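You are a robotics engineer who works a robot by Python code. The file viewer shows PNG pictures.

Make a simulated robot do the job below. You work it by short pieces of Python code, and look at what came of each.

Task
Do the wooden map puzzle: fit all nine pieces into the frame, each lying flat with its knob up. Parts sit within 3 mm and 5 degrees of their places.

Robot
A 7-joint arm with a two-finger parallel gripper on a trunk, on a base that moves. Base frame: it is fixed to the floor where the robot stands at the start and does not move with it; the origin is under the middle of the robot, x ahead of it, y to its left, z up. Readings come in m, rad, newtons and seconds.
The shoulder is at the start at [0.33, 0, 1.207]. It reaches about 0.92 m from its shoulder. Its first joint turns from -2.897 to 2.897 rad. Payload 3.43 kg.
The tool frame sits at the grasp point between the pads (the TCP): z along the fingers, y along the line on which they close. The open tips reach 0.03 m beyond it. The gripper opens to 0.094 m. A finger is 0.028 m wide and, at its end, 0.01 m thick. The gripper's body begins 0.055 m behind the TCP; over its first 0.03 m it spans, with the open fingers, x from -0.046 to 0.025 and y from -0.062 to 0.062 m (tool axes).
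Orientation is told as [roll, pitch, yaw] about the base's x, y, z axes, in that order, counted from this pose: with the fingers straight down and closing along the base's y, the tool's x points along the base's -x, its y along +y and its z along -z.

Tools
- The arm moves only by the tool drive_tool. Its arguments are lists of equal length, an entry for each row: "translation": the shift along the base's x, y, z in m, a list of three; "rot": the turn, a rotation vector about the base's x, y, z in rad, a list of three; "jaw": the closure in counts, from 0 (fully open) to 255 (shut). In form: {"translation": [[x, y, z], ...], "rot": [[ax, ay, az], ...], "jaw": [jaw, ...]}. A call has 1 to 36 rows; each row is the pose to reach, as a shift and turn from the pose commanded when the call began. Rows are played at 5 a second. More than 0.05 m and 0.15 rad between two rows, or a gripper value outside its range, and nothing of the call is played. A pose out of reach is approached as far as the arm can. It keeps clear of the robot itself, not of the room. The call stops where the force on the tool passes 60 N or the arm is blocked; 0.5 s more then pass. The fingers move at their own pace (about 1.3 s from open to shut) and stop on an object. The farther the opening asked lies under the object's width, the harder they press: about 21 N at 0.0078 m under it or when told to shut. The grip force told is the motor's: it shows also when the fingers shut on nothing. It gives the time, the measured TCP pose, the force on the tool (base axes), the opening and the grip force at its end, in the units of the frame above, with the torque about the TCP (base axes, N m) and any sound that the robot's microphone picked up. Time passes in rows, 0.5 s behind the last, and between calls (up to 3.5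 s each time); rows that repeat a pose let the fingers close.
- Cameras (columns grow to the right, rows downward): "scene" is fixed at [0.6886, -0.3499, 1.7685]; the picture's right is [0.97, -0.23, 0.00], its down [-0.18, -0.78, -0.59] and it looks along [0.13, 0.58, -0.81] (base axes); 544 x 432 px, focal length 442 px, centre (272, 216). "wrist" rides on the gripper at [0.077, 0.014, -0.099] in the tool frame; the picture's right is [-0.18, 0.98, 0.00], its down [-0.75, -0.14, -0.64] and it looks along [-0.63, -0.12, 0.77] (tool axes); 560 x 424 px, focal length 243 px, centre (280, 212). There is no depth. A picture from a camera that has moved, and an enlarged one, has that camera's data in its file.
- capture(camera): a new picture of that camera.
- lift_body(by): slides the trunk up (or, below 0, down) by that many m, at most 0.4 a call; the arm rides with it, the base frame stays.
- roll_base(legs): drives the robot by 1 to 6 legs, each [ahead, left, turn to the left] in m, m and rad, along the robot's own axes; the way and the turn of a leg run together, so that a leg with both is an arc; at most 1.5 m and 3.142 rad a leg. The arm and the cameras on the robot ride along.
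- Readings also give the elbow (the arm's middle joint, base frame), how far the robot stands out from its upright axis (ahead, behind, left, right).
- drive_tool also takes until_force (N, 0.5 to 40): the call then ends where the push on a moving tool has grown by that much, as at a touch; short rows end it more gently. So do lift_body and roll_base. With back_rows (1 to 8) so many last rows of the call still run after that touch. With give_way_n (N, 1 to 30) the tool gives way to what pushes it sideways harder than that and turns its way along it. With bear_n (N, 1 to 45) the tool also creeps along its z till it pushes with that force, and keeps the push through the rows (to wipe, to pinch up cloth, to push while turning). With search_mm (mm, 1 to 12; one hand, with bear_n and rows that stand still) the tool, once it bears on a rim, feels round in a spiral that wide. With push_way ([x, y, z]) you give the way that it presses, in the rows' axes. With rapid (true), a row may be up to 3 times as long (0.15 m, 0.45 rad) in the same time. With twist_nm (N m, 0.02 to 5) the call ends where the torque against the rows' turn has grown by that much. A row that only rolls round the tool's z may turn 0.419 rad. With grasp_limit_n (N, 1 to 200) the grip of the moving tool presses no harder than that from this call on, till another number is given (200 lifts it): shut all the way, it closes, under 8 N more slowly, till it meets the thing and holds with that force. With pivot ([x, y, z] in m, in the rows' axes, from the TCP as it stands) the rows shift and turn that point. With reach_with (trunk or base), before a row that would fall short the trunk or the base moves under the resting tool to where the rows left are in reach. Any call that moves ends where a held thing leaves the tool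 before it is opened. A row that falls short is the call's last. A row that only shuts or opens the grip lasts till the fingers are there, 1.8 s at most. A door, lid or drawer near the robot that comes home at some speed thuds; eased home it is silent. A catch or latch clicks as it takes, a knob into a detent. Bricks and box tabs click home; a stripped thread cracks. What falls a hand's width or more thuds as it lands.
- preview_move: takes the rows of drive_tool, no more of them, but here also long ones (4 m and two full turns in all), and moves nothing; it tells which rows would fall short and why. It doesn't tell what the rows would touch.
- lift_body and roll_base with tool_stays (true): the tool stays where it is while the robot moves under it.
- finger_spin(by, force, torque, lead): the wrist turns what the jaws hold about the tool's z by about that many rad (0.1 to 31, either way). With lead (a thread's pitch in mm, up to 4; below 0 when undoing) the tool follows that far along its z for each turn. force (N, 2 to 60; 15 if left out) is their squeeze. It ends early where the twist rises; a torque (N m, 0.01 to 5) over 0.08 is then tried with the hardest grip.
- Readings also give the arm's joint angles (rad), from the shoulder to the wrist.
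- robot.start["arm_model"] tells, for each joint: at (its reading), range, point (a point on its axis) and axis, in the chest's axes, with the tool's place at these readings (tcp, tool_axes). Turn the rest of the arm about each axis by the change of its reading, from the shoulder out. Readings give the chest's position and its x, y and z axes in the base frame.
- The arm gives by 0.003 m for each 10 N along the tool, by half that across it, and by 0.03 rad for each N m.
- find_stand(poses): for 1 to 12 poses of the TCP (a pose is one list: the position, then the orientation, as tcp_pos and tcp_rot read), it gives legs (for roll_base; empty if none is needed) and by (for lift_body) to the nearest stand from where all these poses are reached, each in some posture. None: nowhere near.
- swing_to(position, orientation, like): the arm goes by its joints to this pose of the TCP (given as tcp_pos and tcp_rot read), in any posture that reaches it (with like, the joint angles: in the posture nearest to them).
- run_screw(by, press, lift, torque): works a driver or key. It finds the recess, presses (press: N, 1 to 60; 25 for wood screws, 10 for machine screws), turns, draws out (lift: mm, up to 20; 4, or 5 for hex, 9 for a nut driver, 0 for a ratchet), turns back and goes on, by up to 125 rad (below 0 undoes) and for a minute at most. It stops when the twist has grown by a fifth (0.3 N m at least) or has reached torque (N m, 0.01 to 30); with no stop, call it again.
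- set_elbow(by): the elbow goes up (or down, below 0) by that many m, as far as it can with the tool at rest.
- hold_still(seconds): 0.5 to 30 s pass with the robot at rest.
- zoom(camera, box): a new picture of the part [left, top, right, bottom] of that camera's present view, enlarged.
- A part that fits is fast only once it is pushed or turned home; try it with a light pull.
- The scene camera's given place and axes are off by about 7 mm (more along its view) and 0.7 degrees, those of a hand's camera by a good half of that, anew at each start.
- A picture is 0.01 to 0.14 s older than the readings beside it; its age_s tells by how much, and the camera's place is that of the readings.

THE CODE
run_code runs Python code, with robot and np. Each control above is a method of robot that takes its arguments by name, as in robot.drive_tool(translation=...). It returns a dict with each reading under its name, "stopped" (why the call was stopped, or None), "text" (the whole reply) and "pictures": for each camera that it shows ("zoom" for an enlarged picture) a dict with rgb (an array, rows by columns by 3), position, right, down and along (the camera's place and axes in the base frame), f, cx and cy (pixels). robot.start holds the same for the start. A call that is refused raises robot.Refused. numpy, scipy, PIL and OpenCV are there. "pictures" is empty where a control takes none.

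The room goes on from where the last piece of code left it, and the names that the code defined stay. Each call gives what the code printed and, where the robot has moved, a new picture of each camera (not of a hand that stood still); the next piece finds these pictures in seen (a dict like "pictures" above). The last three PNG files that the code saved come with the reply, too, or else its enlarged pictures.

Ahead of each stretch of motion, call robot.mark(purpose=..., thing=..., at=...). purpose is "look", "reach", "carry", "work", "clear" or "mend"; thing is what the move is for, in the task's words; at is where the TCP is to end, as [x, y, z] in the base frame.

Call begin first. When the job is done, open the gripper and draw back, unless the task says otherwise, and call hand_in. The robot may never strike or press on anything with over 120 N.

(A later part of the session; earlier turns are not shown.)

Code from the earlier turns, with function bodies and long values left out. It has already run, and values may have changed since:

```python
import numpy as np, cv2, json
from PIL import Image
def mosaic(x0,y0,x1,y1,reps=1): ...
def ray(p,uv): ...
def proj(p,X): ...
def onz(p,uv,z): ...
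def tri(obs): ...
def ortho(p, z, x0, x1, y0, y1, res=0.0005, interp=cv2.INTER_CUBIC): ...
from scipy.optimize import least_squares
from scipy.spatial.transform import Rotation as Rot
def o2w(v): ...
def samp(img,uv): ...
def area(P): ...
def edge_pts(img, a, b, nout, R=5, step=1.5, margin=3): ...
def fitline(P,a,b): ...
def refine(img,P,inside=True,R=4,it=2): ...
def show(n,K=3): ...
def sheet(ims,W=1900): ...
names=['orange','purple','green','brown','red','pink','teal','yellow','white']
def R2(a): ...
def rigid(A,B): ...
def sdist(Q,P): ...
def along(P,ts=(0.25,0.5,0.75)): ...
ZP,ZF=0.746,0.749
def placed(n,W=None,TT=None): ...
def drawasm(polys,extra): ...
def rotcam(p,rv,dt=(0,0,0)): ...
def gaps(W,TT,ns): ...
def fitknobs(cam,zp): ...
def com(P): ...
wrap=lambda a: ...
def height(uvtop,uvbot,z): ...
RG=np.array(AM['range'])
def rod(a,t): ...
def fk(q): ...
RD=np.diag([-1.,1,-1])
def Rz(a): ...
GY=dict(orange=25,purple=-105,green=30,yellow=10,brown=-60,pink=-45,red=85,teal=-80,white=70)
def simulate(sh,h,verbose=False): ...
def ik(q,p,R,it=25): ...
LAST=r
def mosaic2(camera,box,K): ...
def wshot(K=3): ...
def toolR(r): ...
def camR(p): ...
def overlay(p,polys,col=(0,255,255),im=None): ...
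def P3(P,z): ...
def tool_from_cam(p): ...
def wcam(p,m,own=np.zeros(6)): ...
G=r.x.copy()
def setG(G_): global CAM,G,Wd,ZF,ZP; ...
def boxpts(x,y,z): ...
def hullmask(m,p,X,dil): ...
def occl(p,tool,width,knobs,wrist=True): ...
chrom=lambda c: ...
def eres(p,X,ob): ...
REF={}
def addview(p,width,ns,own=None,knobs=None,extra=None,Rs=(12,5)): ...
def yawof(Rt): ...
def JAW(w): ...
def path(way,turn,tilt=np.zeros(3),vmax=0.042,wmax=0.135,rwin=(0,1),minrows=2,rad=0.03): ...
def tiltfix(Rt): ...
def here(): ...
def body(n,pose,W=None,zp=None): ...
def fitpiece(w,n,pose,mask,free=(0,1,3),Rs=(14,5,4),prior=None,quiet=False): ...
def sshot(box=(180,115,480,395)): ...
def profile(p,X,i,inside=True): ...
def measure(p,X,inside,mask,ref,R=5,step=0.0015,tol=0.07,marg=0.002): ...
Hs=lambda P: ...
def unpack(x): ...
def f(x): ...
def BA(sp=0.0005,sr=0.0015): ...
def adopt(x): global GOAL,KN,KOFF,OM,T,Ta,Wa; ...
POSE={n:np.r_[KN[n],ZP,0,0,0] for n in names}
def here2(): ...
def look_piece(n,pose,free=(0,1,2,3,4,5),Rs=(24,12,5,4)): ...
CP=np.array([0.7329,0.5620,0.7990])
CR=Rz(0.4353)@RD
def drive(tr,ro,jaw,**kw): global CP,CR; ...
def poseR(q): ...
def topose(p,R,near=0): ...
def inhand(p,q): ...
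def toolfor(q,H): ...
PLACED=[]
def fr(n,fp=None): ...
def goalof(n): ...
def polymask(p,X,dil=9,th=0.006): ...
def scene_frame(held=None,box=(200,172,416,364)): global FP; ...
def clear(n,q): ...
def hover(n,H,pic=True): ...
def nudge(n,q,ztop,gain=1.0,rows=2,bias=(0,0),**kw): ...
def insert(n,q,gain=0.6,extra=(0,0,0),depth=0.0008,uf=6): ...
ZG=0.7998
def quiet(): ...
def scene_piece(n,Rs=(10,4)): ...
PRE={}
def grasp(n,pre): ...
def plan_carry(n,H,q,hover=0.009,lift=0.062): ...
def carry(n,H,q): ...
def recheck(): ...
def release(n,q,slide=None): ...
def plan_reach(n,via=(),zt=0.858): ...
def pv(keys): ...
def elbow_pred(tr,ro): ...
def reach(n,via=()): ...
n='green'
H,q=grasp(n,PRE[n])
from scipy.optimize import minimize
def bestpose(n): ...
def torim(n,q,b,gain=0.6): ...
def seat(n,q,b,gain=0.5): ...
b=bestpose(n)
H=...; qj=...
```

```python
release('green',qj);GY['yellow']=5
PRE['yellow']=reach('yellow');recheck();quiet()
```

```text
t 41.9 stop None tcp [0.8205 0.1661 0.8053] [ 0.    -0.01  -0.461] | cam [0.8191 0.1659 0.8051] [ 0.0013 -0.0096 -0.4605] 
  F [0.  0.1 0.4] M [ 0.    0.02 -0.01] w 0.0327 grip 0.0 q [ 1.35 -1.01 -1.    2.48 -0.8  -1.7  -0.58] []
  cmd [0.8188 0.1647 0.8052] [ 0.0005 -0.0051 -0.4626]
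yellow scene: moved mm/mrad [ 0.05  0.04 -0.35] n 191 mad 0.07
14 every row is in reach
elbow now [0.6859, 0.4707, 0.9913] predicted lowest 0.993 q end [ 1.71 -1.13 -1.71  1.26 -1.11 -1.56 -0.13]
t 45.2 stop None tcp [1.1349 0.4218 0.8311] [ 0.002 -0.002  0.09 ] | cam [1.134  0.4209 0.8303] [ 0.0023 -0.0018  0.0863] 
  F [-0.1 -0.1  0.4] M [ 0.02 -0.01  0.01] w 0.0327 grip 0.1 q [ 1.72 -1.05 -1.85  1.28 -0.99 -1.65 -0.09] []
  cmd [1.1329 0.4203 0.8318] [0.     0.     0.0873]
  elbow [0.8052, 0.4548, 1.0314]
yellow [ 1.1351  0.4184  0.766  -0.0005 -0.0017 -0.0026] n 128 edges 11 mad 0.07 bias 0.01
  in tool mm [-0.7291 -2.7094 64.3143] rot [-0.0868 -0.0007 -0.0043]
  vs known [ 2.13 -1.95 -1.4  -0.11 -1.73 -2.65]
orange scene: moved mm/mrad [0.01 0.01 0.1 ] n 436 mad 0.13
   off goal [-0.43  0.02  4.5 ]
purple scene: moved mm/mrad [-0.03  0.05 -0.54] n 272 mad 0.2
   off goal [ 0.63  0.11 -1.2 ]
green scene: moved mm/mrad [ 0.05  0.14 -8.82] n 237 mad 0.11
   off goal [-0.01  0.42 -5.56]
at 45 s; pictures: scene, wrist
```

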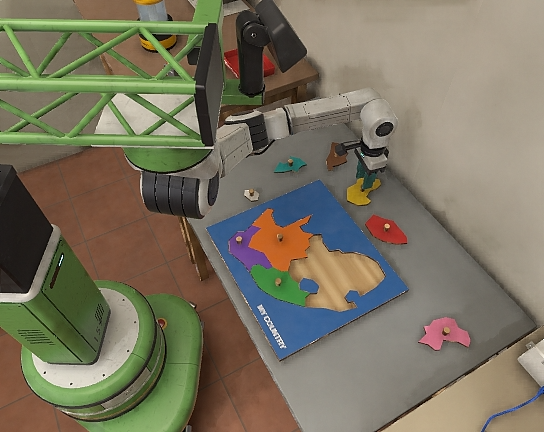

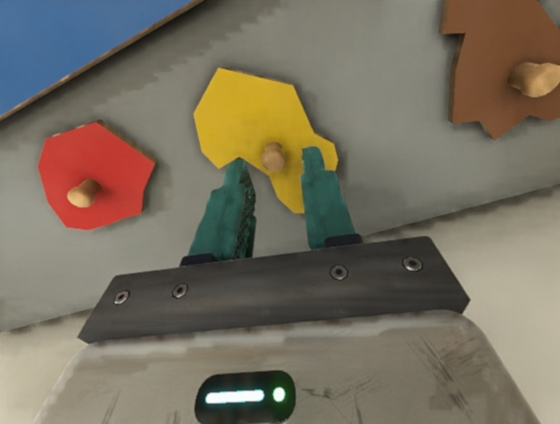

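```python
def place(n):
    global qj,H,b
    H,q=grasp(n,PRE[n]);b=bestpose(n)
    qj,H=carry(n,H,q)
    torim(n,qj,b);qj,H=hover(n,H)
    if min(clear(n,qj).values())>0.05:
        seat(n,qj,b);qj,H=hover(n,H)
    print('cmd - model',np.round((CP-toolfor(qj,H)[0])*1000,2))
def seat(n,q,b,gain=0.5):
    return insert(n,q,gain=gain,extra=np.array(b)*gain,depth=0.0006)
OFF=np.array([0.0003,-0.0024,-0.0003])
n='yellow';place(n)
```

```text
t 47.1 stop None tcp [1.1341 0.4186 0.799 ] [ 0.004 -0.002  0.088] | cam [1.1344 0.4193 0.7993] [ 0.0013 -0.0016  0.0885] 
  F [-0.3  0.2  0.4] M [ 0.01 -0.06  0.01] w 0.0148 grip 21.0 q [ 1.74 -1.01 -1.83  1.23 -0.96 -1.59 -0.07] []
  cmd [1.1345 0.4181 0.8001] [0.     0.     0.0873]
yellow [ 1.1339  0.4193  0.7662  0.0057 -0.0016 -0.0029] n 119 edges 9 mad 0.08 bias -0.03
  in tool mm [ 0.53   -0.036  33.0596] rot [-0.0827 -0.0011 -0.0031]
best offset [ 0.12  0.07 -2.54] {'frame': 1.03, 'orange': 0.92, 'green': 1.03}
18 rows, turn -73.1 tilt [ 0.003   0.0014 -0.    ] knob clearance 0.0306
every row is in reach
t 51.3 stop None tcp [0.9108 0.1817 0.8147] [ 0.005 -0.005 -1.185] | cam [0.9104 0.182  0.8137] [ 0.0046 -0.0046 -1.1869] 
  F [ 0.  -0.3  0.3] M [ 0.01 -0.02 -0.01] w 0.0148 grip 21.0 q [ 1.49 -0.98 -1.26  2.25 -0.93 -1.72  0.3 ] []
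  cmd [0.9104 0.1812 0.8151] [ 0.0031  0.0011 -1.1888]
slip mm [-0.    0.06 -0.04] mrad [3.2 1.9 2.3] n 119 mad 0.12
frame shift mm/mrad [ 0.06  0.03 -0.12] n 725 mad 0.15
wrist: off mm/mrad [ 0.    0.71  8.98 -0.29 -4.48  0.83] n 352 mad 0.16 own [-0.4  0.6 -0.1 -0.4  2.6  1.6]
scene: off mm/mrad [-0.16  0.69  8.98  2.64 -4.48  0.83] n 90
joint: off mm/mrad [-0.04  0.72  8.98 -0.36 -4.45  0.61] clear {'frame': 1.33, 'orange': 0.35, 'green': 0.96}
to rim [ 0.14 -0.36 -1.88] [ 1.8 -0.2 -2.3]
t 51.9 stop None tcp [0.911  0.1806 0.8131] [ 0.009  0.002 -1.185] | cam [0.9111 0.1815 0.8131] [ 0.0075  0.0014 -1.1893] 
  F [ 0.   0.4 -0.8] M [ 0.    0.01 -0.01] w 0.0148 grip 20.8 q [ 1.5  -0.98 -1.26  2.26 -0.92 -1.73  0.29] []
  cmd [0.9106 0.1808 0.8132] [ 0.004   0.0027 -1.1911]
slip mm [ 0.02 -0.01 -0.03] mrad [-0.7  1.  -0.1] n 119 mad 0.15
frame shift mm/mrad [ 0.06  0.03 -0.11] n 722 mad 0.15
wrist: off mm/mrad [-0.28 -0.18  7.71 -0.72  5.57 -0.77] n 360 mad 0.17 own [ 1.8 -0.3  1.8 -1.6  1.6  1.1]
scene: off mm/mrad [-0.43 -0.24  7.71  2.39  5.57 -0.77] n 90
joint: off mm/mrad [-0.31 -0.18  7.71 -0.75  5.56 -0.95] clear {'frame': 0.64, 'orange': 0.82, 'green': 0.53}
insert [ 0.22  0.13 -8.31] [-2.8  0.5 -0.9]
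t 53.5 stop None tcp [0.9108 0.1813 0.8053] [ 0.009  0.002 -1.183] | cam [0.9108 0.1818 0.8046] [ 0.0086  0.0018 -1.1867] 
  F [0.5 0.2 3. ] M [-0.04  0.06 -0.03] w 0.0148 grip 20.8 q [ 1.49 -0.97 -1.24  2.24 -0.9  -1.71  0.3 ] []
  cmd [0.9108 0.181  0.8049] [ 0.0025  0.0003 -1.192 ]
slip mm [ 0.   -0.11 -0.05] mrad [ 5.3 -4.9 -0.6] n 119 mad 0.09
frame shift mm/mrad [ 0.06  0.03 -0.11] n 717 mad 0.15
wrist: off mm/mrad [-0.02  0.06  0.04  1.03 -2.28  2.28] n 330 mad 0.15 own [-0.3  0.6  0.4 -0.7  1.8  1.7]
scene: off mm/mrad [-0.11 -0.02  0.04  2.2  -2.28  2.28] n 89
joint: off mm/mrad [-0.05  0.05  0.04  0.99 -2.22  2.12] clear {'frame': 0.99, 'orange': 0.98, 'green': 0.8}
cmd - model [ 0.76 -2.62 -1.4 ]
at 54 s; pictures: scene, wrist, a.png
```

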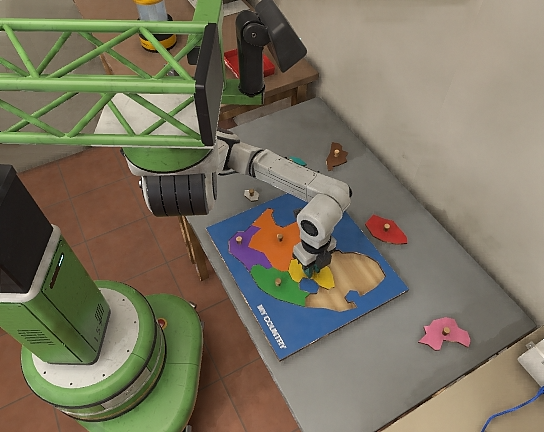

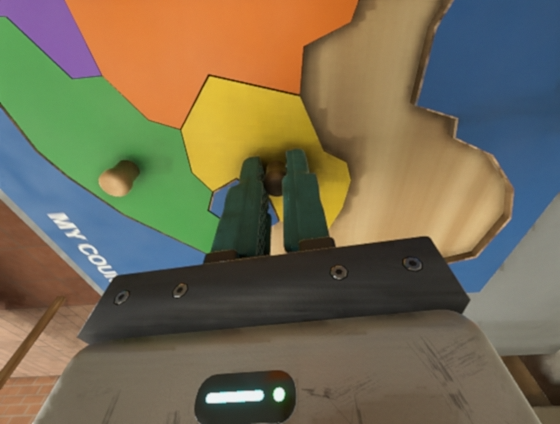

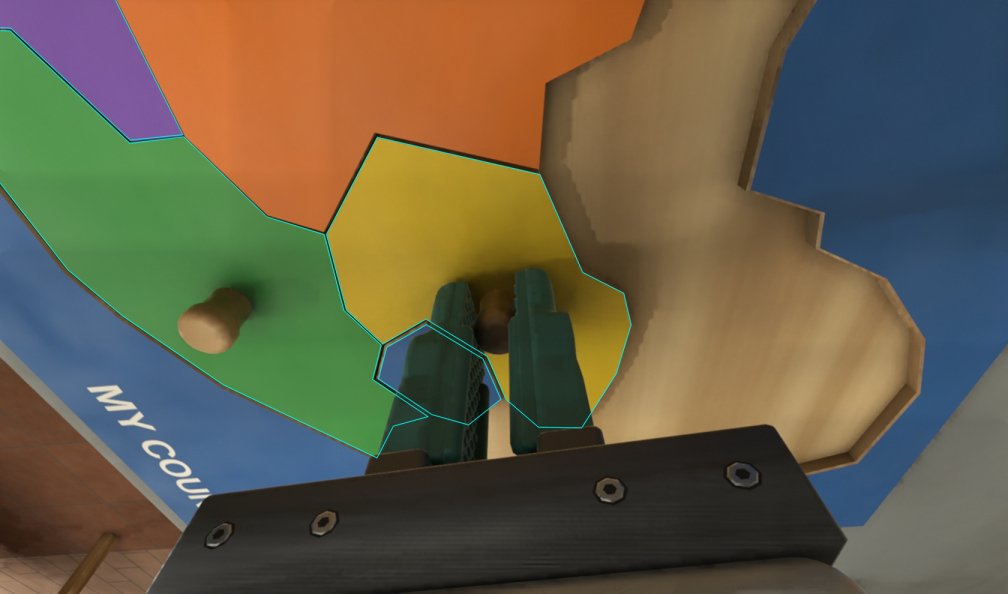

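```python
release('yellow',qj);GY['brown']=-68
_plan_reach=plan_reach
def plan_reach(n,via=(),zt=0.858):
    k=POSE[n][:2];g=np.r_[k+[np.interp(k[0],[.8,1.15],[.0002,.0016]),np.interp(k[1],[.3,.7],[-.0024,0])],ZG]
    d=g+[0,0,0.032]-CP;lift=zt-CP[2];turn=np.radians(GY[n])-yawof(CR)
    tr,ro=path([[0,0,lift]]+[[v[0]-CP[0],v[1]-CP[1],lift] for v in via]+[[d[0],d[1],lift],d],turn,tiltfix(CR),rad=0.05,rwin=(0.02/(np.linalg.norm(d)+.08),1))
    txt=robot.preview_move(translation=tr.tolist(),rot=ro.tolist(),jaw=[165]*len(tr))['text'];print(len(tr),txt)
    return tr,ro,g,txt.startswith('every row')
PRE['brown']=reach('brown');recheck();quiet()
```

```text
t 54.3 stop None tcp [0.9099 0.1814 0.805 ] [ 0.007  0.001 -1.194] | cam [0.9107 0.1825 0.8054] [ 0.0082  0.0024 -1.1934] 
  F [-0.8  0.4  0.8] M [0.02 0.   0.01] w 0.0328 grip 0.0 q [ 1.49 -0.97 -1.24  2.24 -0.9  -1.71  0.31] []
  cmd [0.9108 0.181  0.8049] [ 0.0025  0.0003 -1.192 ]
brown scene: moved mm/mrad [ 0.07  0.03 -0.17] n 180 mad 0.11
15 every row is in reach
elbow now [0.7266, 0.4595, 0.989] predicted lowest 0.99 q end [ 1.64 -1.15 -1.86  0.93 -1.07 -1.54  1.56]
t 57.8 stop None tcp [1.1034 0.5736 0.8333] [ 0.004 -0.002 -1.186] | cam [1.1026 0.5746 0.8326] [ 0.005  -0.0009 -1.1857] 
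  F [ 0.8 -0.1 -0.4] M [ 0.01 -0.04  0.01] w 0.0328 grip 0.1 q [ 1.66 -1.09 -2.    0.95 -0.94 -1.6   1.59] []
  cmd [1.1018 0.573  0.8318] [ 0.      0.     -1.1868]
  elbow [0.7831, 0.4737, 1.0509]
brown [ 1.102   0.574   0.7674 -0.0001 -0.0056  0.0023] n 98 edges 7 mad 0.13 bias -0.06
  in tool mm [-0.3   -1.133 65.202] rot [ 1.1856 -0.0035 -0.0093]
  vs known [ 1.59  0.21  0.    0.04 -5.62  2.31]
orange scene: moved mm/mrad [ 0.    0.   -0.01] n 436 mad 0.12
   off goal [-0.46  0.    4.59]
purple scene: moved mm/mrad [ 0.   -0.    0.03] n 272 mad 0.19
   off goal [ 0.59  0.08 -1.07]
green scene: moved mm/mrad [-0.    0.    0.02] n 237 mad 0.1
   off goal [-0.03  0.4  -5.45]
yellow scene: moved mm/mrad [-0.16  0.09 -5.82] n 191 mad 0.09
   off goal [-0.21  0.14 -4.83]
at 58 s; pictures: scene, wrist
```

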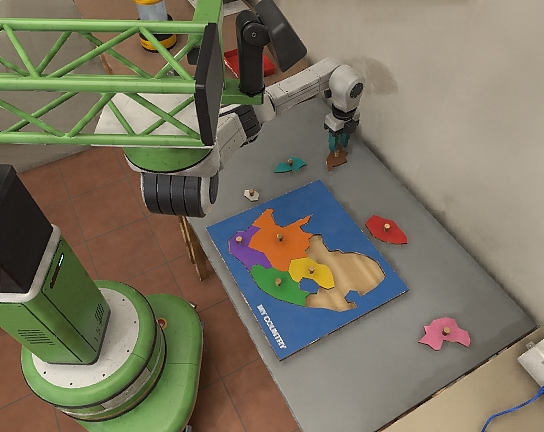

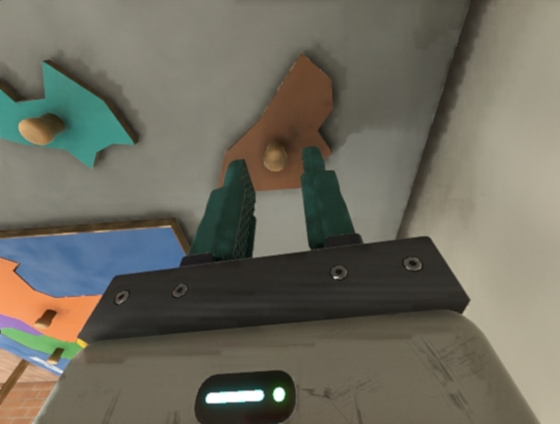

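```python
def grasp(n,pre):
    p,q,ob=pre;t,Rt=tool_from_cam(p);e=q[:3]-t
    assert len(ob[0])>20 and np.linalg.norm(e[:2])<0.006,e
    d=np.r_[(q[:2]-CP[:2])*.5+e[:2]*.5,(e[2]+0.033)*.5+(ZG-CP[2])*.5]
    tr=np.array([d*[.7,.7,.25],d*[1,1,.65],d*[1,1,.92],d,d])
    drive(tr,np.zeros((5,3)),[165]*4+[255])
    if LAST['grip_force']<15: drive(np.zeros((1,3)),np.zeros((1,3)),255)
    q=q.copy();q[4:]=0
    p,q,ob=look_piece(n,q,free=(0,1,2,3),Rs=(24,12,5,4));assert 0.012<LAST['width']<0.018
    return inhand(p,q),q
def place(n):
    global qj,H,b
    H,q=grasp(n,PRE[n]);b=bestpose(n)
    qj,H=carry(n,H,q)
    if min(clear(n,qj).values())<0.45:
        torim(n,qj,b);qj,H=hover(n,H)
    if min(clear(n,qj).values())>0.05:
        seat(n,qj,b);qj,H=hover(n,H)
    print('cmd - model',np.round((CP-toolfor(qj,H)[0])*1000,2))
OFF=np.array([0.0006,-0.0026,-0.0005])
n='brown';place(n)
```

```text
t 59.6 stop None tcp [1.1029 0.5735 0.8005] [ 0.004 -0.001 -1.186] | cam [1.1043 0.5734 0.7984] [ 0.0048 -0.0014 -1.1851] 
  F [ 0.  -0.2 -0.3] M [0.03 0.03 0.  ] w 0.0147 grip 20.6 q [ 1.67 -1.06 -1.98  0.89 -0.93 -1.53  1.62] []
  cmd [1.1016 0.5732 0.7997] [ 0.      0.     -1.1868]
brown [1.1047 0.5735 0.7655 0.0021 0.     0.    ] n 77 edges 8 mad 0.09 bias 0.02
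  in tool mm [-0.0334  0.2563 32.9839] rot [ 1.1872  0.0014 -0.0048]
best offset [-0.09 -0.09  0.34] {'frame': 0.9, 'green': 1.22, 'yellow': 0.87}
22 rows, turn 99.0 tilt [ 0.0005 -0.005   0.    ] knob clearance 0.0293
every row is in reach
t 64.3 stop None tcp [0.9329 0.0963 0.8148] [ 0.01  -0.006  0.539] | cam [0.9312 0.0968 0.8138] [ 0.0107 -0.0048  0.539 ] 
  F [-0.1  0.3 -0.1] M [-0.02 -0.01  0.03] w 0.0147 grip 21.1 q [ 1.81 -0.87 -1.38  2.17 -0.88 -1.83 -1.61] []
  cmd [0.9318 0.0962 0.8148] [ 0.0048 -0.0014  0.5405]
slip mm [ 1.19  0.15 -2.88] mrad [-14.2  39.8 -29.8] n 69 mad 0.86
frame shift mm/mrad [ 0.07  0.03 -0.08] n 622 mad 0.16
wrist: off mm/mrad [-1.72 -0.35 11.63 27.3  -2.44 41.29] n 480 mad 0.17 own [-0.5  0.  -1.3 -0.7  2.1  1.3]
scene: off mm/mrad [-1.45 -1.4  11.63 20.81 -2.44 41.29] n 21
joint: off mm/mrad [-1.72 -0.36 11.62 27.24 -2.36 41.46] clear {'frame': -1.39, 'green': -0.13, 'yellow': 0.34}
to rim [ 0.94  0.13 -4.52] [  0.9 -16.6 -16. ]
t 65.0 stop None tcp [0.9326 0.0967 0.81  ] [-0.002 -0.017  0.531] | cam [0.9317 0.0972 0.8098] [-0.0009 -0.0164  0.5312] 
  F [ 0.  -0.4 -0.1] M [ 0.01  0.   -0.01] w 0.0147 grip 20.6 q [ 1.8  -0.87 -1.36  2.18 -0.86 -1.81 -1.6 ] []
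  cmd [0.9327 0.0964 0.8103] [-0.0028 -0.0162  0.5246]
slip mm [ 0.15 -0.71 -0.24] mrad [12.6 12.7 16.7] n 77 mad 0.33
frame shift mm/mrad [ 0.06  0.02 -0.1 ] n 629 mad 0.16
wrist: off mm/mrad [ -0.28  -1.2    7.39   0.98 -23.    28.73] n 462 mad 0.18 own [-0.8 -1.6 -2.5 -0.7  1.8  0.7]
scene: off mm/mrad [ -0.36  -1.83   7.39  10.85 -23.    28.73] n 24
joint: off mm/mrad [ -0.28  -1.22   7.37   0.95 -22.87  29.04] clear {'frame': -0.24, 'green': 1.49, 'yellow': 1.88}
cmd - model [ 1.47 -2.36 -0.28]
at 65 s; pictures: scene, wrist, a.png
```

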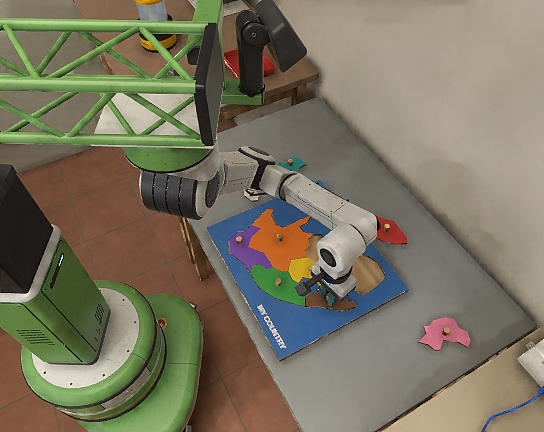

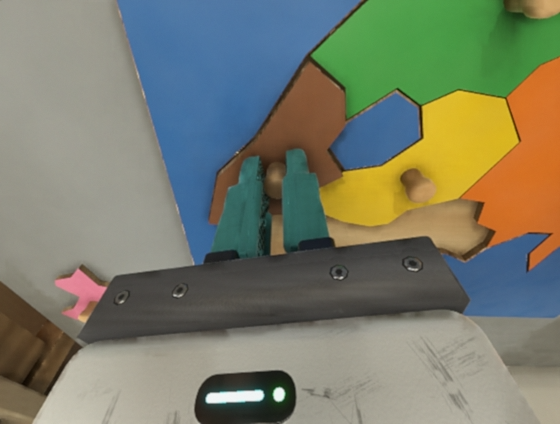

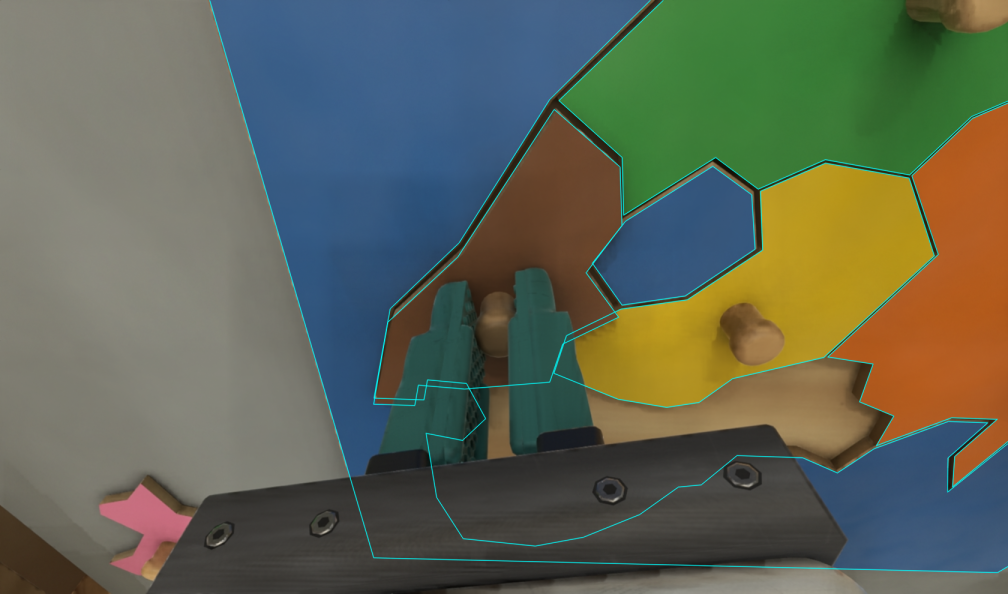

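```python
H=(np.array([-0.0334,0.2563,32.9839])/1000,RD.T@Rot.from_euler('zyx',[1.1872,0.0014,-0.0048]).as_matrix())
def hover(n,H,pic=True):
    p=wshot();t,Rt=tool_from_cam(p);w=wcam(p,G[6:12]);g=goalof(n)
    q=topose(t+Rt@H[0],Rt@H[1],g[3]);mg=occl(w,(t,Rt),LAST['width'],[q[:3]])
    ob=measure(w,body(n,q),True,mg,REF[n],R=3);e=eres(w,body(n,q),ob)
    print('in-hand edge residuals px',{int(i):round(float(np.median(e[ob[0]==i])),1) for i in np.unique(ob[0])},'n',len(e))
    mg|=polymask(w,body(n,q));sc,ms,m2=scene_frame(body(n,q));g=goalof(n)
    X={k:fr(k) for k in('hole','les','frame')};X.update({m:body(m,POSE[m]) for m in PLACED if m!=n})
    pf=dict(p);pf['flt']=p['rgb'].astype(np.float32);own=np.zeros(6)
    def qof(o):
        Ro=Rot.from_rotvec(o[:3]).as_matrix();return topose(w['position']+o[3:]+Ro@(q[:3]-w['position']),Ro@poseR(q),g[3])
    own[3:]=[-.0006,.002,.0015]
    for R in(14,7,4):
        w2=wcam(pf,G[6:12],own);mk=mg|occl(w2,(t,Rt),LAST['width'],[POSE[m][:3] for m in PLACED if m!=n])
        obs={k:measure(w2,X[k],k!='hole',mk,REF[k],R=R,step=.005 if k=='frame' else .002) for k in X if k!='brown' or R==4}
        fw=lambda o:np.concatenate([eres(wcam(p,G[6:12],o),X[k],obs[k]) for k in obs]+[o/.004])
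        r=least_squares(fw,own,loss='cauchy',f_scale=R/8,x_scale=.001);own=r.x
    qj=qof(own);print('wrist: off mm/mrad',np.round((qj-g)*1000,2),'n',len(r.fun),'mad',np.median(np.abs(r.fun)).round(2),'own',np.round(own*1000,1),'clear',clear(n,qj))
    qs,obs_=fitpiece(sc,n,qj,ms,Rs=(3,2),quiet=True);print('scene: off mm/mrad',np.round((qs-g)*1000,2),'n',len(obs_[0]))
    if pic:
        im=overlay(wcam(p,G[6:12],own),[body(n,qj)]);Image.fromarray(im[80:760,400:1260]).save('a.png')
    assert np.median(np.abs(e))<0.9 and np.median(np.abs(r.fun))<0.5,'poor fit'
    return qj,H
qj,H=hover(n,H)
```

```text
in-hand edge residuals px {0: 1.1, 1: 0.3, 2: 0.5, 3: -0.3, 4: 0.3, 6: 0.2, 11: -0.4, 12: -0.4} n 75
frame shift mm/mrad [ 0.06  0.02 -0.1 ] n 629 mad 0.17
wrist: off mm/mrad [  0.64  -0.04   4.27 -11.85   2.02 -17.23] n 480 mad 0.18 own [-0.6 -1.4 -2.5 -0.6  1.8  0.7] clear {'frame': 0.38, 'green': 1.28, 'yellow': 0.08}
scene: off mm/mrad [  0.72  -0.03   4.27 -11.89   2.02 -17.23] n 24
at 65 s; pictures: a.png
```

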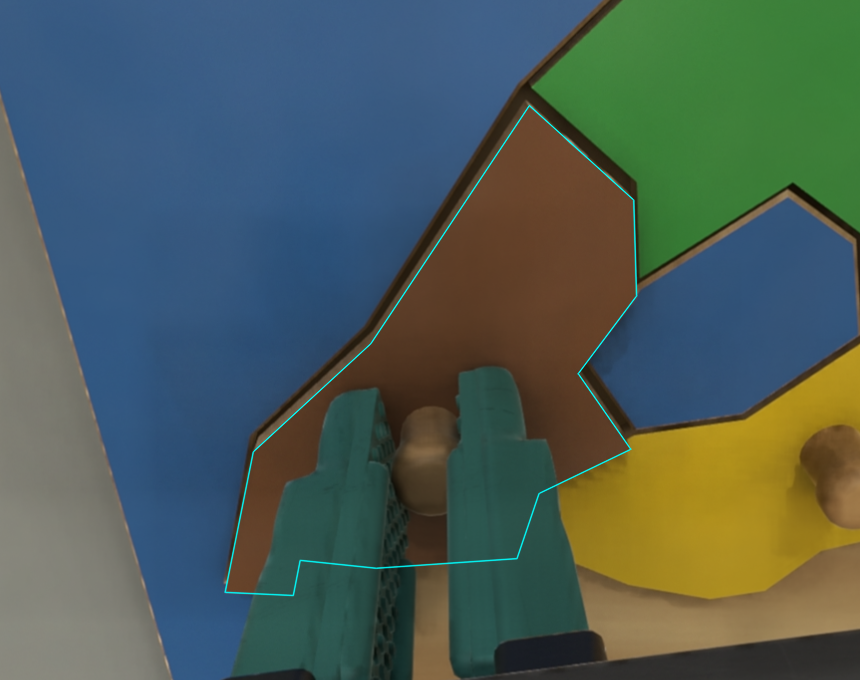

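```python
s=np.array([.35,.7,1])[:,None];sl=np.array([.6,1,1])[:,None]
drive(sl*[-0.0006,0,0]+s*[0,0,-0.0049],sl*[-0.001,0.014,0.011],255,until_force=6)
qj,H=hover(n,H)
```

```text
t 65.9 stop None tcp [0.9329 0.0963 0.8054] [ 0.008 -0.006  0.539] | cam [0.931  0.0978 0.8049] [ 0.007  -0.0051  0.5391] 
  F [-0.7  0.7  4.8] M [-0.09  0.01 -0.02] w 0.0147 grip 21.2 q [ 1.8  -0.86 -1.36  2.16 -0.86 -1.81 -1.59] []
  cmd [0.9321 0.0964 0.8054] [ 0.0034 -0.0036  0.5355]
in-hand edge residuals px {0: 0.6, 1: 0.3, 2: 0.1, 3: 0.0, 4: 0.7, 6: -0.5, 11: 0.4, 12: 0.2} n 78
frame shift mm/mrad [ 0.06  0.02 -0.11] n 631 mad 0.16
wrist: off mm/mrad [-0.2   0.27  0.   -2.86  4.1  -3.3 ] n 442 mad 0.17 own [ 0.4 -1.2 -1.4 -0.3  1.2  1.3] clear {'frame': 0.48, 'green': 0.79, 'yellow': 0.63}
scene: off mm/mrad [-0.2   0.27  0.   -3.34  4.1  -3.3 ] n 19
at 66 s; pictures: scene, wrist, a.png
```

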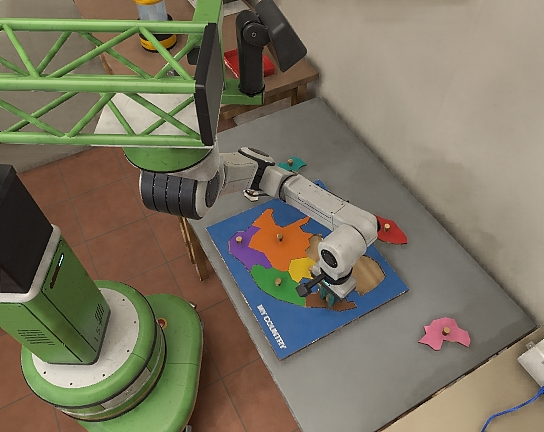

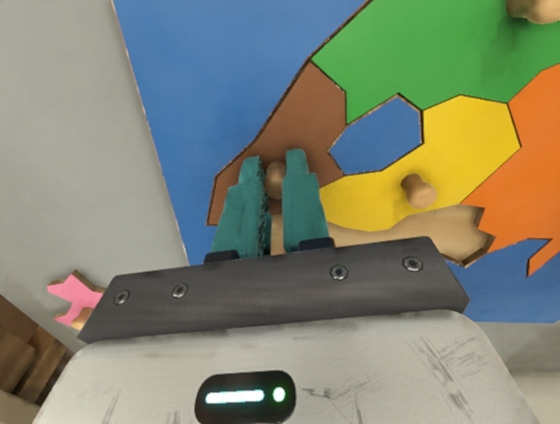

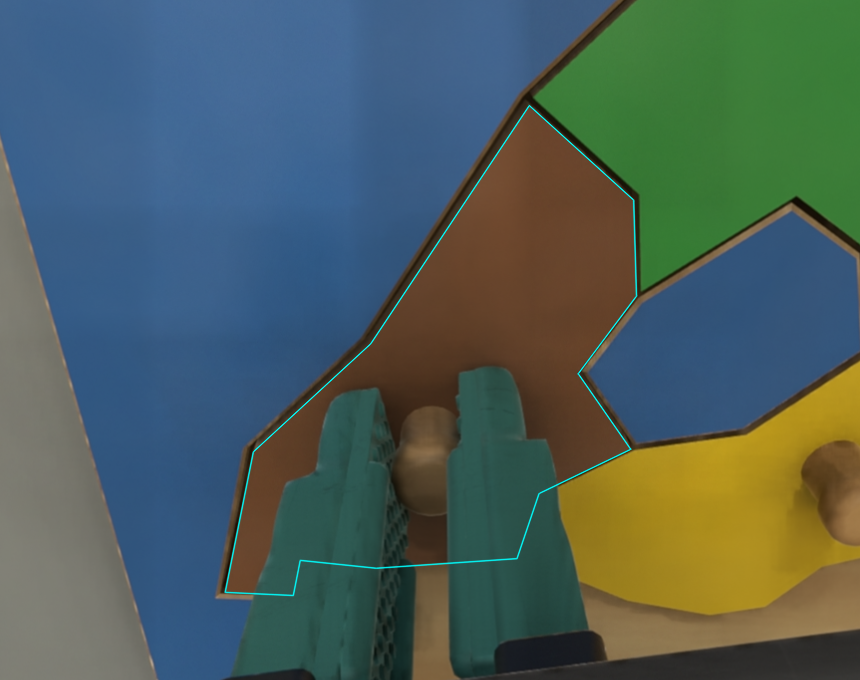

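```python
release('brown',qj)
PRE['pink']=reach('pink');recheck();quiet()
```

```text
t 67.1 stop None tcp [0.933  0.0962 0.8051] [ 0.008 -0.006  0.539] | cam [0.9312 0.0977 0.8045] [ 0.0073 -0.0053  0.5391] 
  F [-0.6  1.  -1.1] M [-0.02  0.03  0.02] w 0.0335 grip 0.1 q [ 1.8  -0.86 -1.36  2.16 -0.86 -1.81 -1.59] []
  cmd [0.9321 0.0964 0.8054] [ 0.0034 -0.0036  0.5355]
pink scene: moved mm/mrad [0.02 0.04 0.17] n 184 mad 0.1
14 every row is in reach
elbow now [0.8025, 0.3958, 0.9587] predicted lowest 0.96 q end [ 2.62 -1.15 -1.75  1.16 -1.11 -1.55 -0.06]
t 70.3 stop None tcp [ 1.1788 -0.0439  0.8306] [ 0.001 -0.001 -0.783] | cam [ 1.1768 -0.0431  0.8306] [ 0.0018  0.     -0.7823] 
  F [-0.6 -0.1 -0.7] M [ 0.01 -0.02 -0.01] w 0.0335 grip 0.1 q [ 2.64 -1.06 -1.91  1.17 -0.97 -1.64 -0.02] []
  cmd [ 1.1766 -0.0424  0.8318] [ 0.      0.     -0.7854]
  elbow [0.9717, 0.216, 1.036]
pink [ 1.1762 -0.0427  0.7662  0.0015  0.001  -0.0004] n 136 edges 14 mad 0.07 bias 0.03
  in tool mm [ 0.6276 -0.2323 64.3778] rot [ 0.7838  0.0004 -0.0008]
  vs known [ 1.24 -2.74 -1.2   1.3   1.05 -0.36]
orange scene: moved mm/mrad [0.   0.   0.03] n 436 mad 0.13
   off goal [-0.45  0.01  4.62]
purple scene: moved mm/mrad [ 0.    0.   -0.02] n 272 mad 0.19
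   off goal [ 0.6   0.09 -1.09]
green scene: moved mm/mrad [ 0.01 -0.01  0.09] n 237 mad 0.1
   off goal [-0.01  0.4  -5.36]
yellow scene: moved mm/mrad [0.02 0.03 0.8 ] n 191 mad 0.07
   off goal [-0.18  0.17 -4.03]
brown scene: moved mm/mrad [ 0.   -0.02  0.18] n 179 mad 0.12
   off goal [-0.2   0.25 -2.68]
at 70 s; pictures: scene, wrist
```

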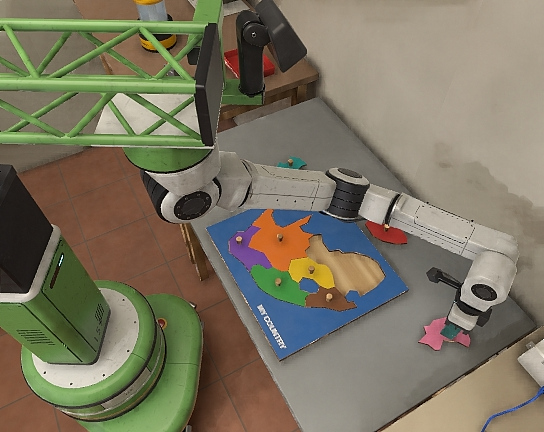

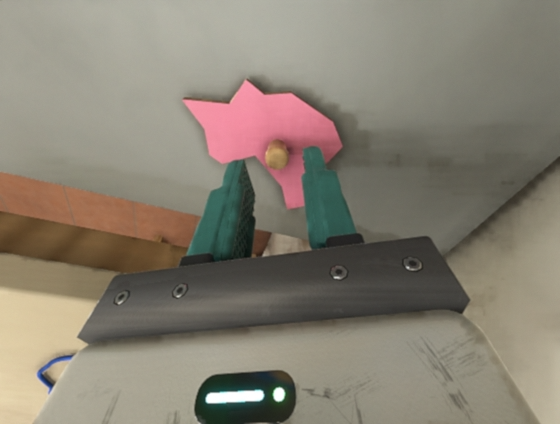

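```python
OFF=np.array([0.0009,-0.0025,-0.0005])
n='pink';place(n)
```

```text
t 72.0 stop None tcp [ 1.1756 -0.042   0.7983] [ 0.002 -0.001 -0.783] | cam [ 1.1763 -0.0418  0.798 ] [ 0.0008 -0.0027 -0.7807] 
  F [0.3 0.3 1.4] M [0.03 0.   0.  ] w 0.015 grip 21.2 q [ 2.64 -1.02 -1.88  1.12 -0.94 -1.58  0.  ] []
  cmd [ 1.1762 -0.0424  0.8001] [ 0.      0.     -0.7854]
pink [ 1.1771 -0.0428  0.7658  0.0001  0.      0.    ] n 103 edges 11 mad 0.09 bias 0.01
  in tool mm [-1.1473 -0.1182 32.1923] rot [ 0.7807  0.0027 -0.0008]
best offset [-0.06  0.02 -0.72] {'frame': 1.01, 'orange': 1.17, 'yellow': 0.91}
23 rows, turn 126.7 tilt [-0.0013 -0.0025  0.    ] knob clearance 0.0221
every row is in reach
t 76.9 stop None tcp [0.9581 0.2296 0.8134] [ 0.005 -0.001  1.424] | cam [0.9567 0.23   0.8128] [ 0.0027 -0.0007  1.4249] 
  F [-1.   0.3  0.2] M [-0.02  0.02  0.  ] w 0.015 grip 20.8 q [ 1.42 -0.85 -1.44  2.1  -0.88 -1.83 -2.  ] []
  cmd [0.9569 0.2303 0.814 ] [ 0.0008 -0.0027  1.426 ]
in-hand edge residuals px {3: 0.4, 5: 0.3, 6: 0.0, 7: -0.1, 8: 0.0, 9: 1.3, 10: 0.2, 11: -0.1, 12: 0.0, 13: 0.3, 14: 0.0} n 103
frame shift mm/mrad [ 0.08  0.04 -0.08] n 763 mad 0.2
wrist: off mm/mrad [ 0.72 -0.92  8.53 -2.92 -1.39  2.24] n 409 mad 0.18 own [ 0.2  0.1 -1.8 -0.1  1.9  1.2] clear {'frame': 0.03, 'orange': 1.83, 'yellow': 0.4}
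scene: off mm/mrad [ 0.67 -0.88  8.53 -2.29 -1.39  2.24] n 18
to rim [-0.49  0.57 -1.43] [ 0.6 -0.9  1. ]
t 77.6 stop None tcp [0.9584 0.2313 0.8126] [ 0.005 -0.001  1.424] | cam [0.9571 0.2318 0.8114] [ 0.0022 -0.0022  1.4237] 
  F [-0.1  0.5  0.8] M [0.   0.01 0.  ] w 0.015 grip 21.0 q [ 1.41 -0.84 -1.44  2.1  -0.87 -1.83 -2.  ] []
  cmd [0.9564 0.2309 0.8126] [-0.     -0.0034  1.427 ]
in-hand edge residuals px {3: 0.4, 5: 0.3, 6: 0.0, 7: -0.1, 8: 0.1, 9: 1.5, 10: 0.2, 11: -0.0, 12: 0.1, 13: 0.4, 14: 0.0} n 103
frame shift mm/mrad [ 0.08  0.04 -0.09] n 761 mad 0.2
wrist: off mm/mrad [ 0.03 -0.33  6.7  -2.66 -1.36  2.15] n 399 mad 0.18 own [-1.1  0.7 -0.4 -0.9  0.8  0.9] clear {'frame': 0.8, 'orange': 1.24, 'yellow': 0.77}
scene: off mm/mrad [-0.03 -0.43  6.7  -4.62 -1.36  2.15] n 18
insert [-0.05  0.17 -7.3 ] [ 0.7 -1.1  1. ]
t 79.2 stop None tcp [0.957  0.2304 0.8054] [ 0.003 -0.001  1.424] | cam [0.9574 0.2312 0.8046] [ 0.0002 -0.0008  1.4249] 
  F [0.  0.3 0.3] M [0.02 0.   0.01] w 0.015 grip 20.6 q [ 1.4  -0.84 -1.42  2.09 -0.86 -1.82 -1.99] []
  cmd [0.9563 0.231  0.8053] [-0.001  -0.0042  1.428 ]
in-hand edge residuals px {3: 0.1, 5: -0.2, 6: -0.1, 7: -0.2, 8: 0.1, 9: 0.9, 10: 0.4, 11: 0.1, 12: 0.3, 13: 0.4, 14: 0.2} n 103
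frame shift mm/mrad [ 0.08  0.04 -0.09] n 761 mad 0.19
wrist: off mm/mrad [-0.05  0.04  0.46 -2.34 -1.66  2.04] n 373 mad 0.16 own [ 0.3  2.3 -1.2 -1.2  1.7  1.5] clear {'frame': 0.96, 'orange': 1.19, 'yellow': 0.99}
scene: off mm/mrad [-0.11 -0.04  0.46 -3.9  -1.66  2.04] n 17
cmd - model [ 0.33 -1.87 -0.69]
at 79 s; pictures: scene, wrist, a.png
```

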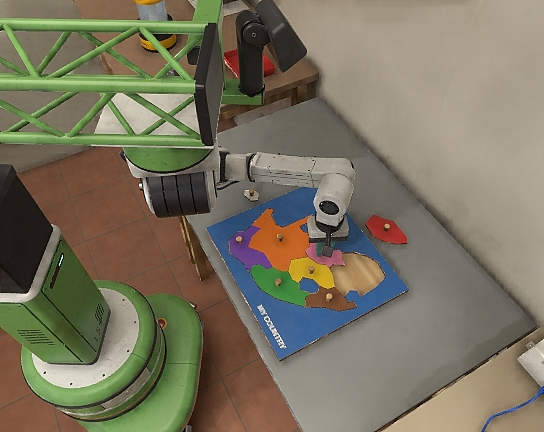

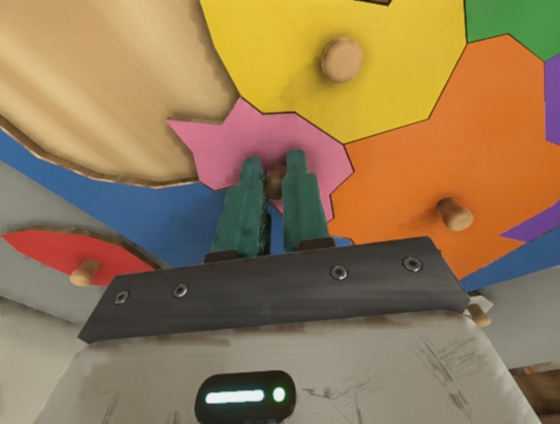

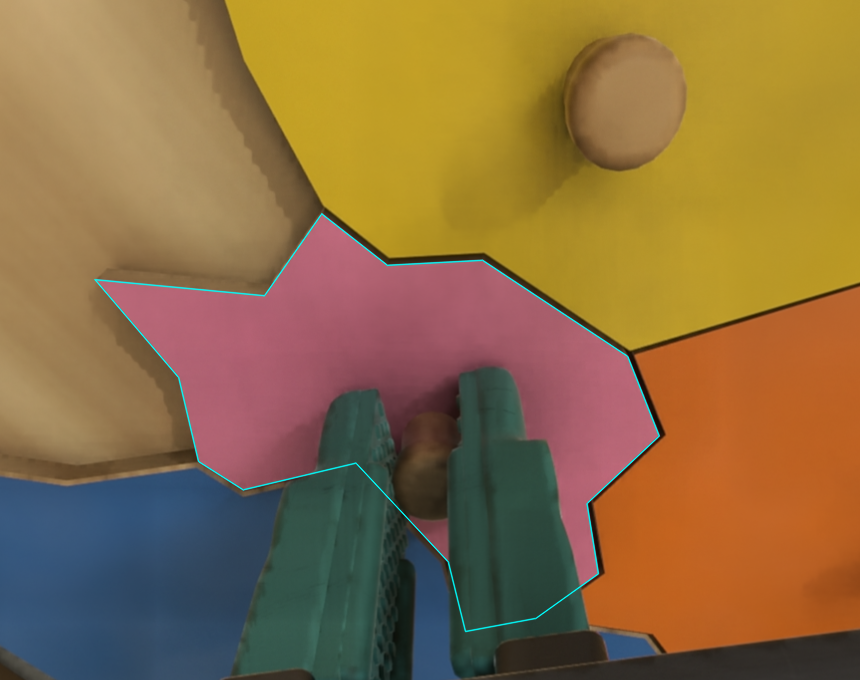

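```python
def release(n,q):
    POSE[n]=np.r_[q[:2],ZF,q[3],0,0];dz=q[2]-ZF;assert dz<0.0012
    if n not in PLACED: PLACED.append(n)
    robot.mark(purpose='clear',thing=n+' puzzle piece',at=CP.tolist())
    if dz<0.0003: drive(np.zeros((1,3)),np.zeros((1,3)),165)
    else: drive(np.tile([0,0,-dz],(2,1)),np.zeros((2,3)),[255,165])
release('pink',qj);GY['red']=82
PRE['red']=reach('red');recheck();quiet()
```

```text
t 80.3 stop None tcp [0.9576 0.2316 0.8046] [ 0.002 -0.004  1.431] | cam [0.9568 0.2316 0.8045] [ 0.0026 -0.0056  1.4284] 
  F [ 0.2  0.5 -0.3] M [0.02 0.03 0.01] w 0.0328 grip 0.0 q [ 1.4  -0.84 -1.42  2.09 -0.86 -1.82 -2.  ] []
  cmd [0.9563 0.231  0.8048] [-0.001  -0.0042  1.428 ]
red scene: moved mm/mrad [0.04 0.07 0.25] n 179 mad 0.07
9 every row is in reach
elbow now [0.7027, 0.4354, 0.9536] predicted lowest 0.957 q end [ 1.92 -0.99 -1.83  1.44 -0.96 -1.71 -1.77]
t 82.5 stop None tcp [1.1504 0.2696 0.8297] [ 0.004 -0.002  1.431] | cam [1.1488 0.2692 0.8311] [ 0.0025 -0.0021  1.4294] 
  F [0.2 0.8 0.2] M [-0.02 -0.03 -0.02] w 0.0328 grip 0.1 q [ 1.92 -1.   -1.82  1.44 -0.97 -1.7  -1.77] []
  cmd [1.1498 0.2683 0.8318] [0.     0.     1.4312]
  elbow [0.8507, 0.4099, 1.0145]
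red [1.1493 0.2695 0.7669 0.0006 0.0006 0.0008] n 116 edges 9 mad 0.08 bias -0.0
  in tool mm [-0.2777 -0.6196 64.227 ] rot [-1.4288  0.0016 -0.0017]
  vs known [ 1.1  -1.18 -0.49  0.37  0.63  0.76]
orange scene: moved mm/mrad [ 0.01 -0.   -0.03] n 436 mad 0.12
   off goal [-0.46 -0.01  4.57]
purple scene: moved mm/mrad [-0.   -0.   -0.03] n 272 mad 0.2
   off goal [ 0.58  0.07 -1.14]
green scene: moved mm/mrad [ 0.    0.   -0.01] n 237 mad 0.1
   off goal [-0.03  0.38 -5.39]
yellow scene: moved mm/mrad [ 0.01  0.01 -0.08] n 191 mad 0.08
   off goal [-0.19  0.16 -4.13]
brown scene: moved mm/mrad [ 0.    0.   -0.08] n 179 mad 0.12
   off goal [-0.22  0.23 -2.79]
pink scene: moved mm/mrad [ 0.14 -0.03  5.27] n 173 mad 0.11
   off goal [0.09 0.01 2.93]
at 83 s; pictures: scene, wrist
```

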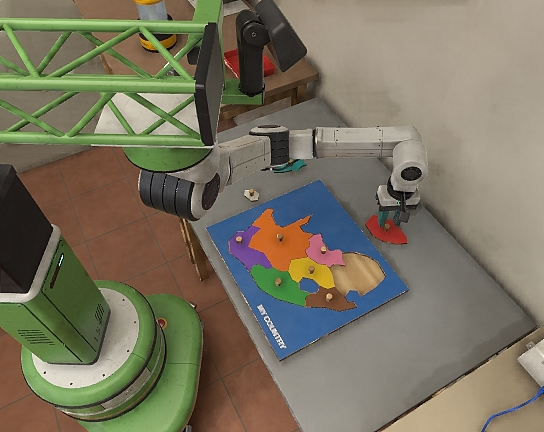

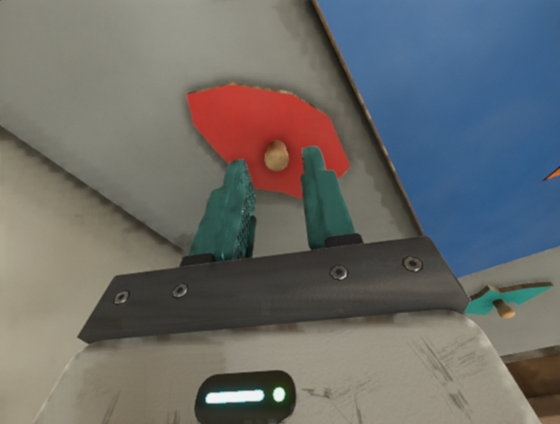

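```python
OFF=np.array([0.0008,-0.0022,-0.0005])
n='red';place(n)
```

```text
t 84.3 stop None tcp [1.1514 0.2696 0.7998] [ 0.004 -0.002  1.429] | cam [1.1504 0.2702 0.8   ] [ 0.0044 -0.0017  1.4304] 
  F [-0.1  0.   0.1] M [-0.01  0.05  0.  ] w 0.0148 grip 21.2 q [ 1.92 -0.97 -1.79  1.38 -0.94 -1.65 -1.74] []
  cmd [1.1498 0.2691 0.8002] [0.     0.     1.4312]
red [1.1503 0.2704 0.7666 0.0038 0.     0.    ] n 117 edges 9 mad 0.08 bias -0.0
  in tool mm [-0.1265 -0.0408 33.3975] rot [-1.4266  0.0017 -0.0044]
best offset [ 0.04 -0.09 -2.85] {'frame': 0.82, 'pink': 0.89}
30 rows, turn -182.8 tilt [0.0023 0.0042 0.    ] knob clearance 0.0387
every row is in reach
t 90.8 stop None tcp [1.0482 0.1642 0.8147] [ 0.007 -0.003 -1.754] | cam [1.0477 0.165  0.8139] [ 0.0065 -0.0033 -1.7545] 
  F [0.1 0.  0.1] M [-0.04  0.    0.01] w 0.0148 grip 20.8 q [ 1.85 -1.   -1.52  1.83 -1.01 -1.66  0.98] []
  cmd [1.0463 0.1652 0.8152] [ 0.0044 -0.0017 -1.7599]
in-hand edge residuals px {7: 0.3, 8: 0.2, 9: 0.2, 10: 0.4} n 67
frame shift mm/mrad [ 0.08  0.05 -0.07] n 812 mad 0.22
wrist: off mm/mrad [ 0.33  0.27  8.52  4.77 -1.25 -1.99] n 383 mad 0.24 own [ 0.7 -0.3 -0.6 -1.9  2.6  1.5] clear {'frame': 0.54, 'pink': 1.03}
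scene: off mm/mrad [ 0.61  0.48  8.52  3.91 -1.25 -1.99] n 86
insert [-0.15 -0.18 -9.12] [ 0.6  1.  -3.8]
t 92.2 stop None tcp [1.0483 0.1657 0.8058] [ 0.005 -0.001 -1.763] | cam [1.0474 0.1671 0.8053] [ 0.0055 -0.0017 -1.7652] 
  F [0.2 0.4 3.4] M [-0.06  0.04  0.04] w 0.0148 grip 20.6 q [ 1.84 -1.   -1.51  1.82 -1.   -1.65  1.  ] []
  cmd [1.0462 0.165  0.8061] [ 0.0033 -0.0013 -1.7637]
in-hand edge residuals px {7: 0.3, 8: 0.3, 9: 0.3, 10: 0.1} n 67
frame shift mm/mrad [ 0.09  0.05 -0.08] n 804 mad 0.22
wrist: off mm/mrad [ 0.25  0.76 -0.19 -4.11 -0.91 -2.17] n 259 mad 0.26 own [-0.8 -1.1  1.1 -1.8  1.1  1.3] clear {'frame': 0.06, 'pink': 1.0}
scene: off mm/mrad [ 0.37  0.86 -0.19 -4.87 -0.91 -2.17] n 81
cmd - model [ 0.46 -3.18 -0.43]
at 92 s; pictures: scene, wrist, a.png
```

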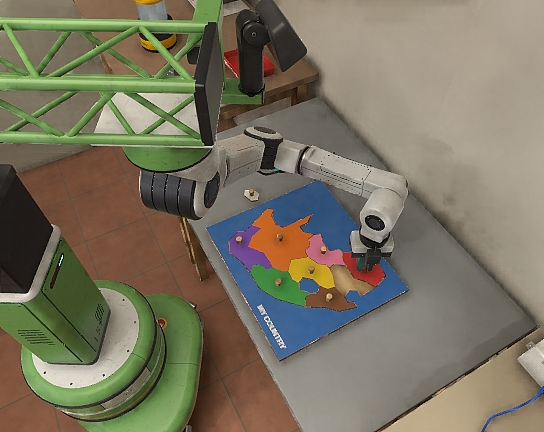

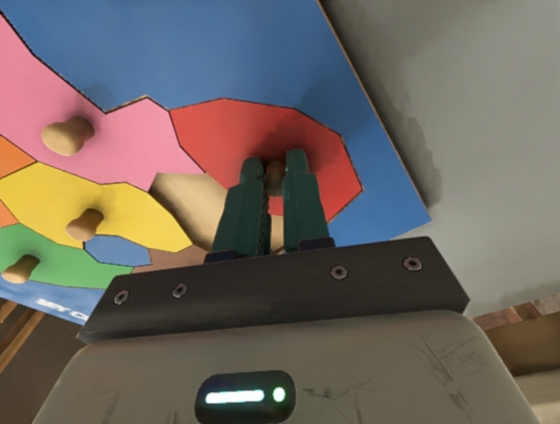

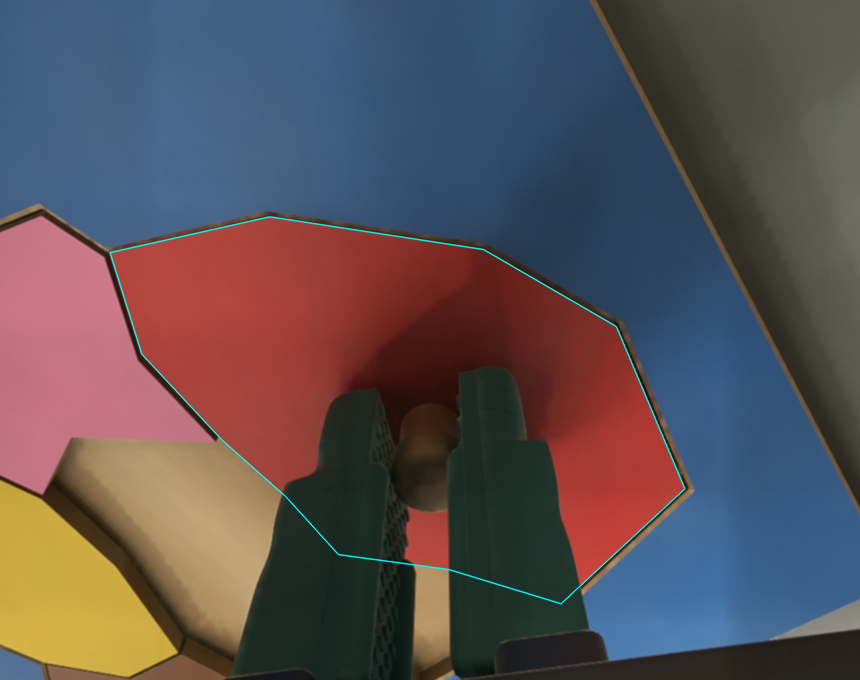

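```python
release('red',qj);GY['teal']=-90
PRE['teal']=reach('teal');recheck();quiet()
```

```text
t 93.0 stop None tcp [1.0466 0.1665 0.806 ] [ 0.005 -0.001 -1.763] | cam [1.0476 0.1663 0.8048] [ 0.0034 -0.0032 -1.7626] 
  F [-0.1  0.4  0. ] M [ 0.   -0.01  0.  ] w 0.0326 grip 0.1 q [ 1.84 -1.   -1.51  1.82 -1.   -1.65  1.  ] []
  cmd [1.0462 0.165  0.8061] [ 0.0033 -0.0013 -1.7637]
teal scene: moved mm/mrad [ 2.4   8.31 71.89] n 14 mad 0.34
14 every row is in reach
elbow now [0.8313, 0.4203, 1.0019] predicted lowest 1.007 q end [ 1.16 -1.13 -1.62  1.48 -1.13 -1.57  1.84]
t 96.2 stop None tcp [0.9507 0.5651 0.832 ] [ 0.004 -0.005 -1.57 ] | cam [0.9498 0.5658 0.8323] [ 0.002  -0.0029 -1.5705] 
  F [ 0.5 -0.1 -0.1] M [-0.02  0.01  0.  ] w 0.0326 grip 0.1 q [ 1.16 -1.02 -1.76  1.49 -1.   -1.69  1.91] []
  cmd [0.9504 0.5635 0.8318] [ 0.      0.     -1.5708]
  elbow [0.6293, 0.4881, 1.0167]
teal [ 0.9501  0.5645  0.7671 -0.0021  0.003   0.0044] n 99 edges 9 mad 0.22 bias -0.0
  in tool mm [-1.1473  0.1116 65.2433] rot [ 1.5684  0.0059 -0.0064]
  vs known [ 0.45  0.11 -0.33 -2.1   3.02  4.38]
orange scene: moved mm/mrad [-0.    0.    0.01] n 436 mad 0.12
   off goal [-0.48 -0.02  4.57]
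purple scene: moved mm/mrad [0.01 0.01 0.  ] n 272 mad 0.18
   off goal [ 0.58  0.08 -1.15]
green scene: moved mm/mrad [-0.    0.    0.01] n 237 mad 0.1
   off goal [-0.05  0.38 -5.39]
yellow scene: moved mm/mrad [ 0.   -0.   -0.01] n 191 mad 0.08
   off goal [-0.2   0.16 -4.15]
brown scene: moved mm/mrad [-0.   -0.    0.04] n 179 mad 0.12
   off goal [-0.23  0.23 -2.76]
pink scene: moved mm/mrad [-0.01  0.   -0.05] n 173 mad 0.11
   off goal [0.07 0.01 2.86]
red scene: moved mm/mrad [-0.46  0.23 -1.19] n 179 mad 0.13
   off goal [-0.21  1.   -5.3 ]
at 96 s; pictures: scene, wrist
```

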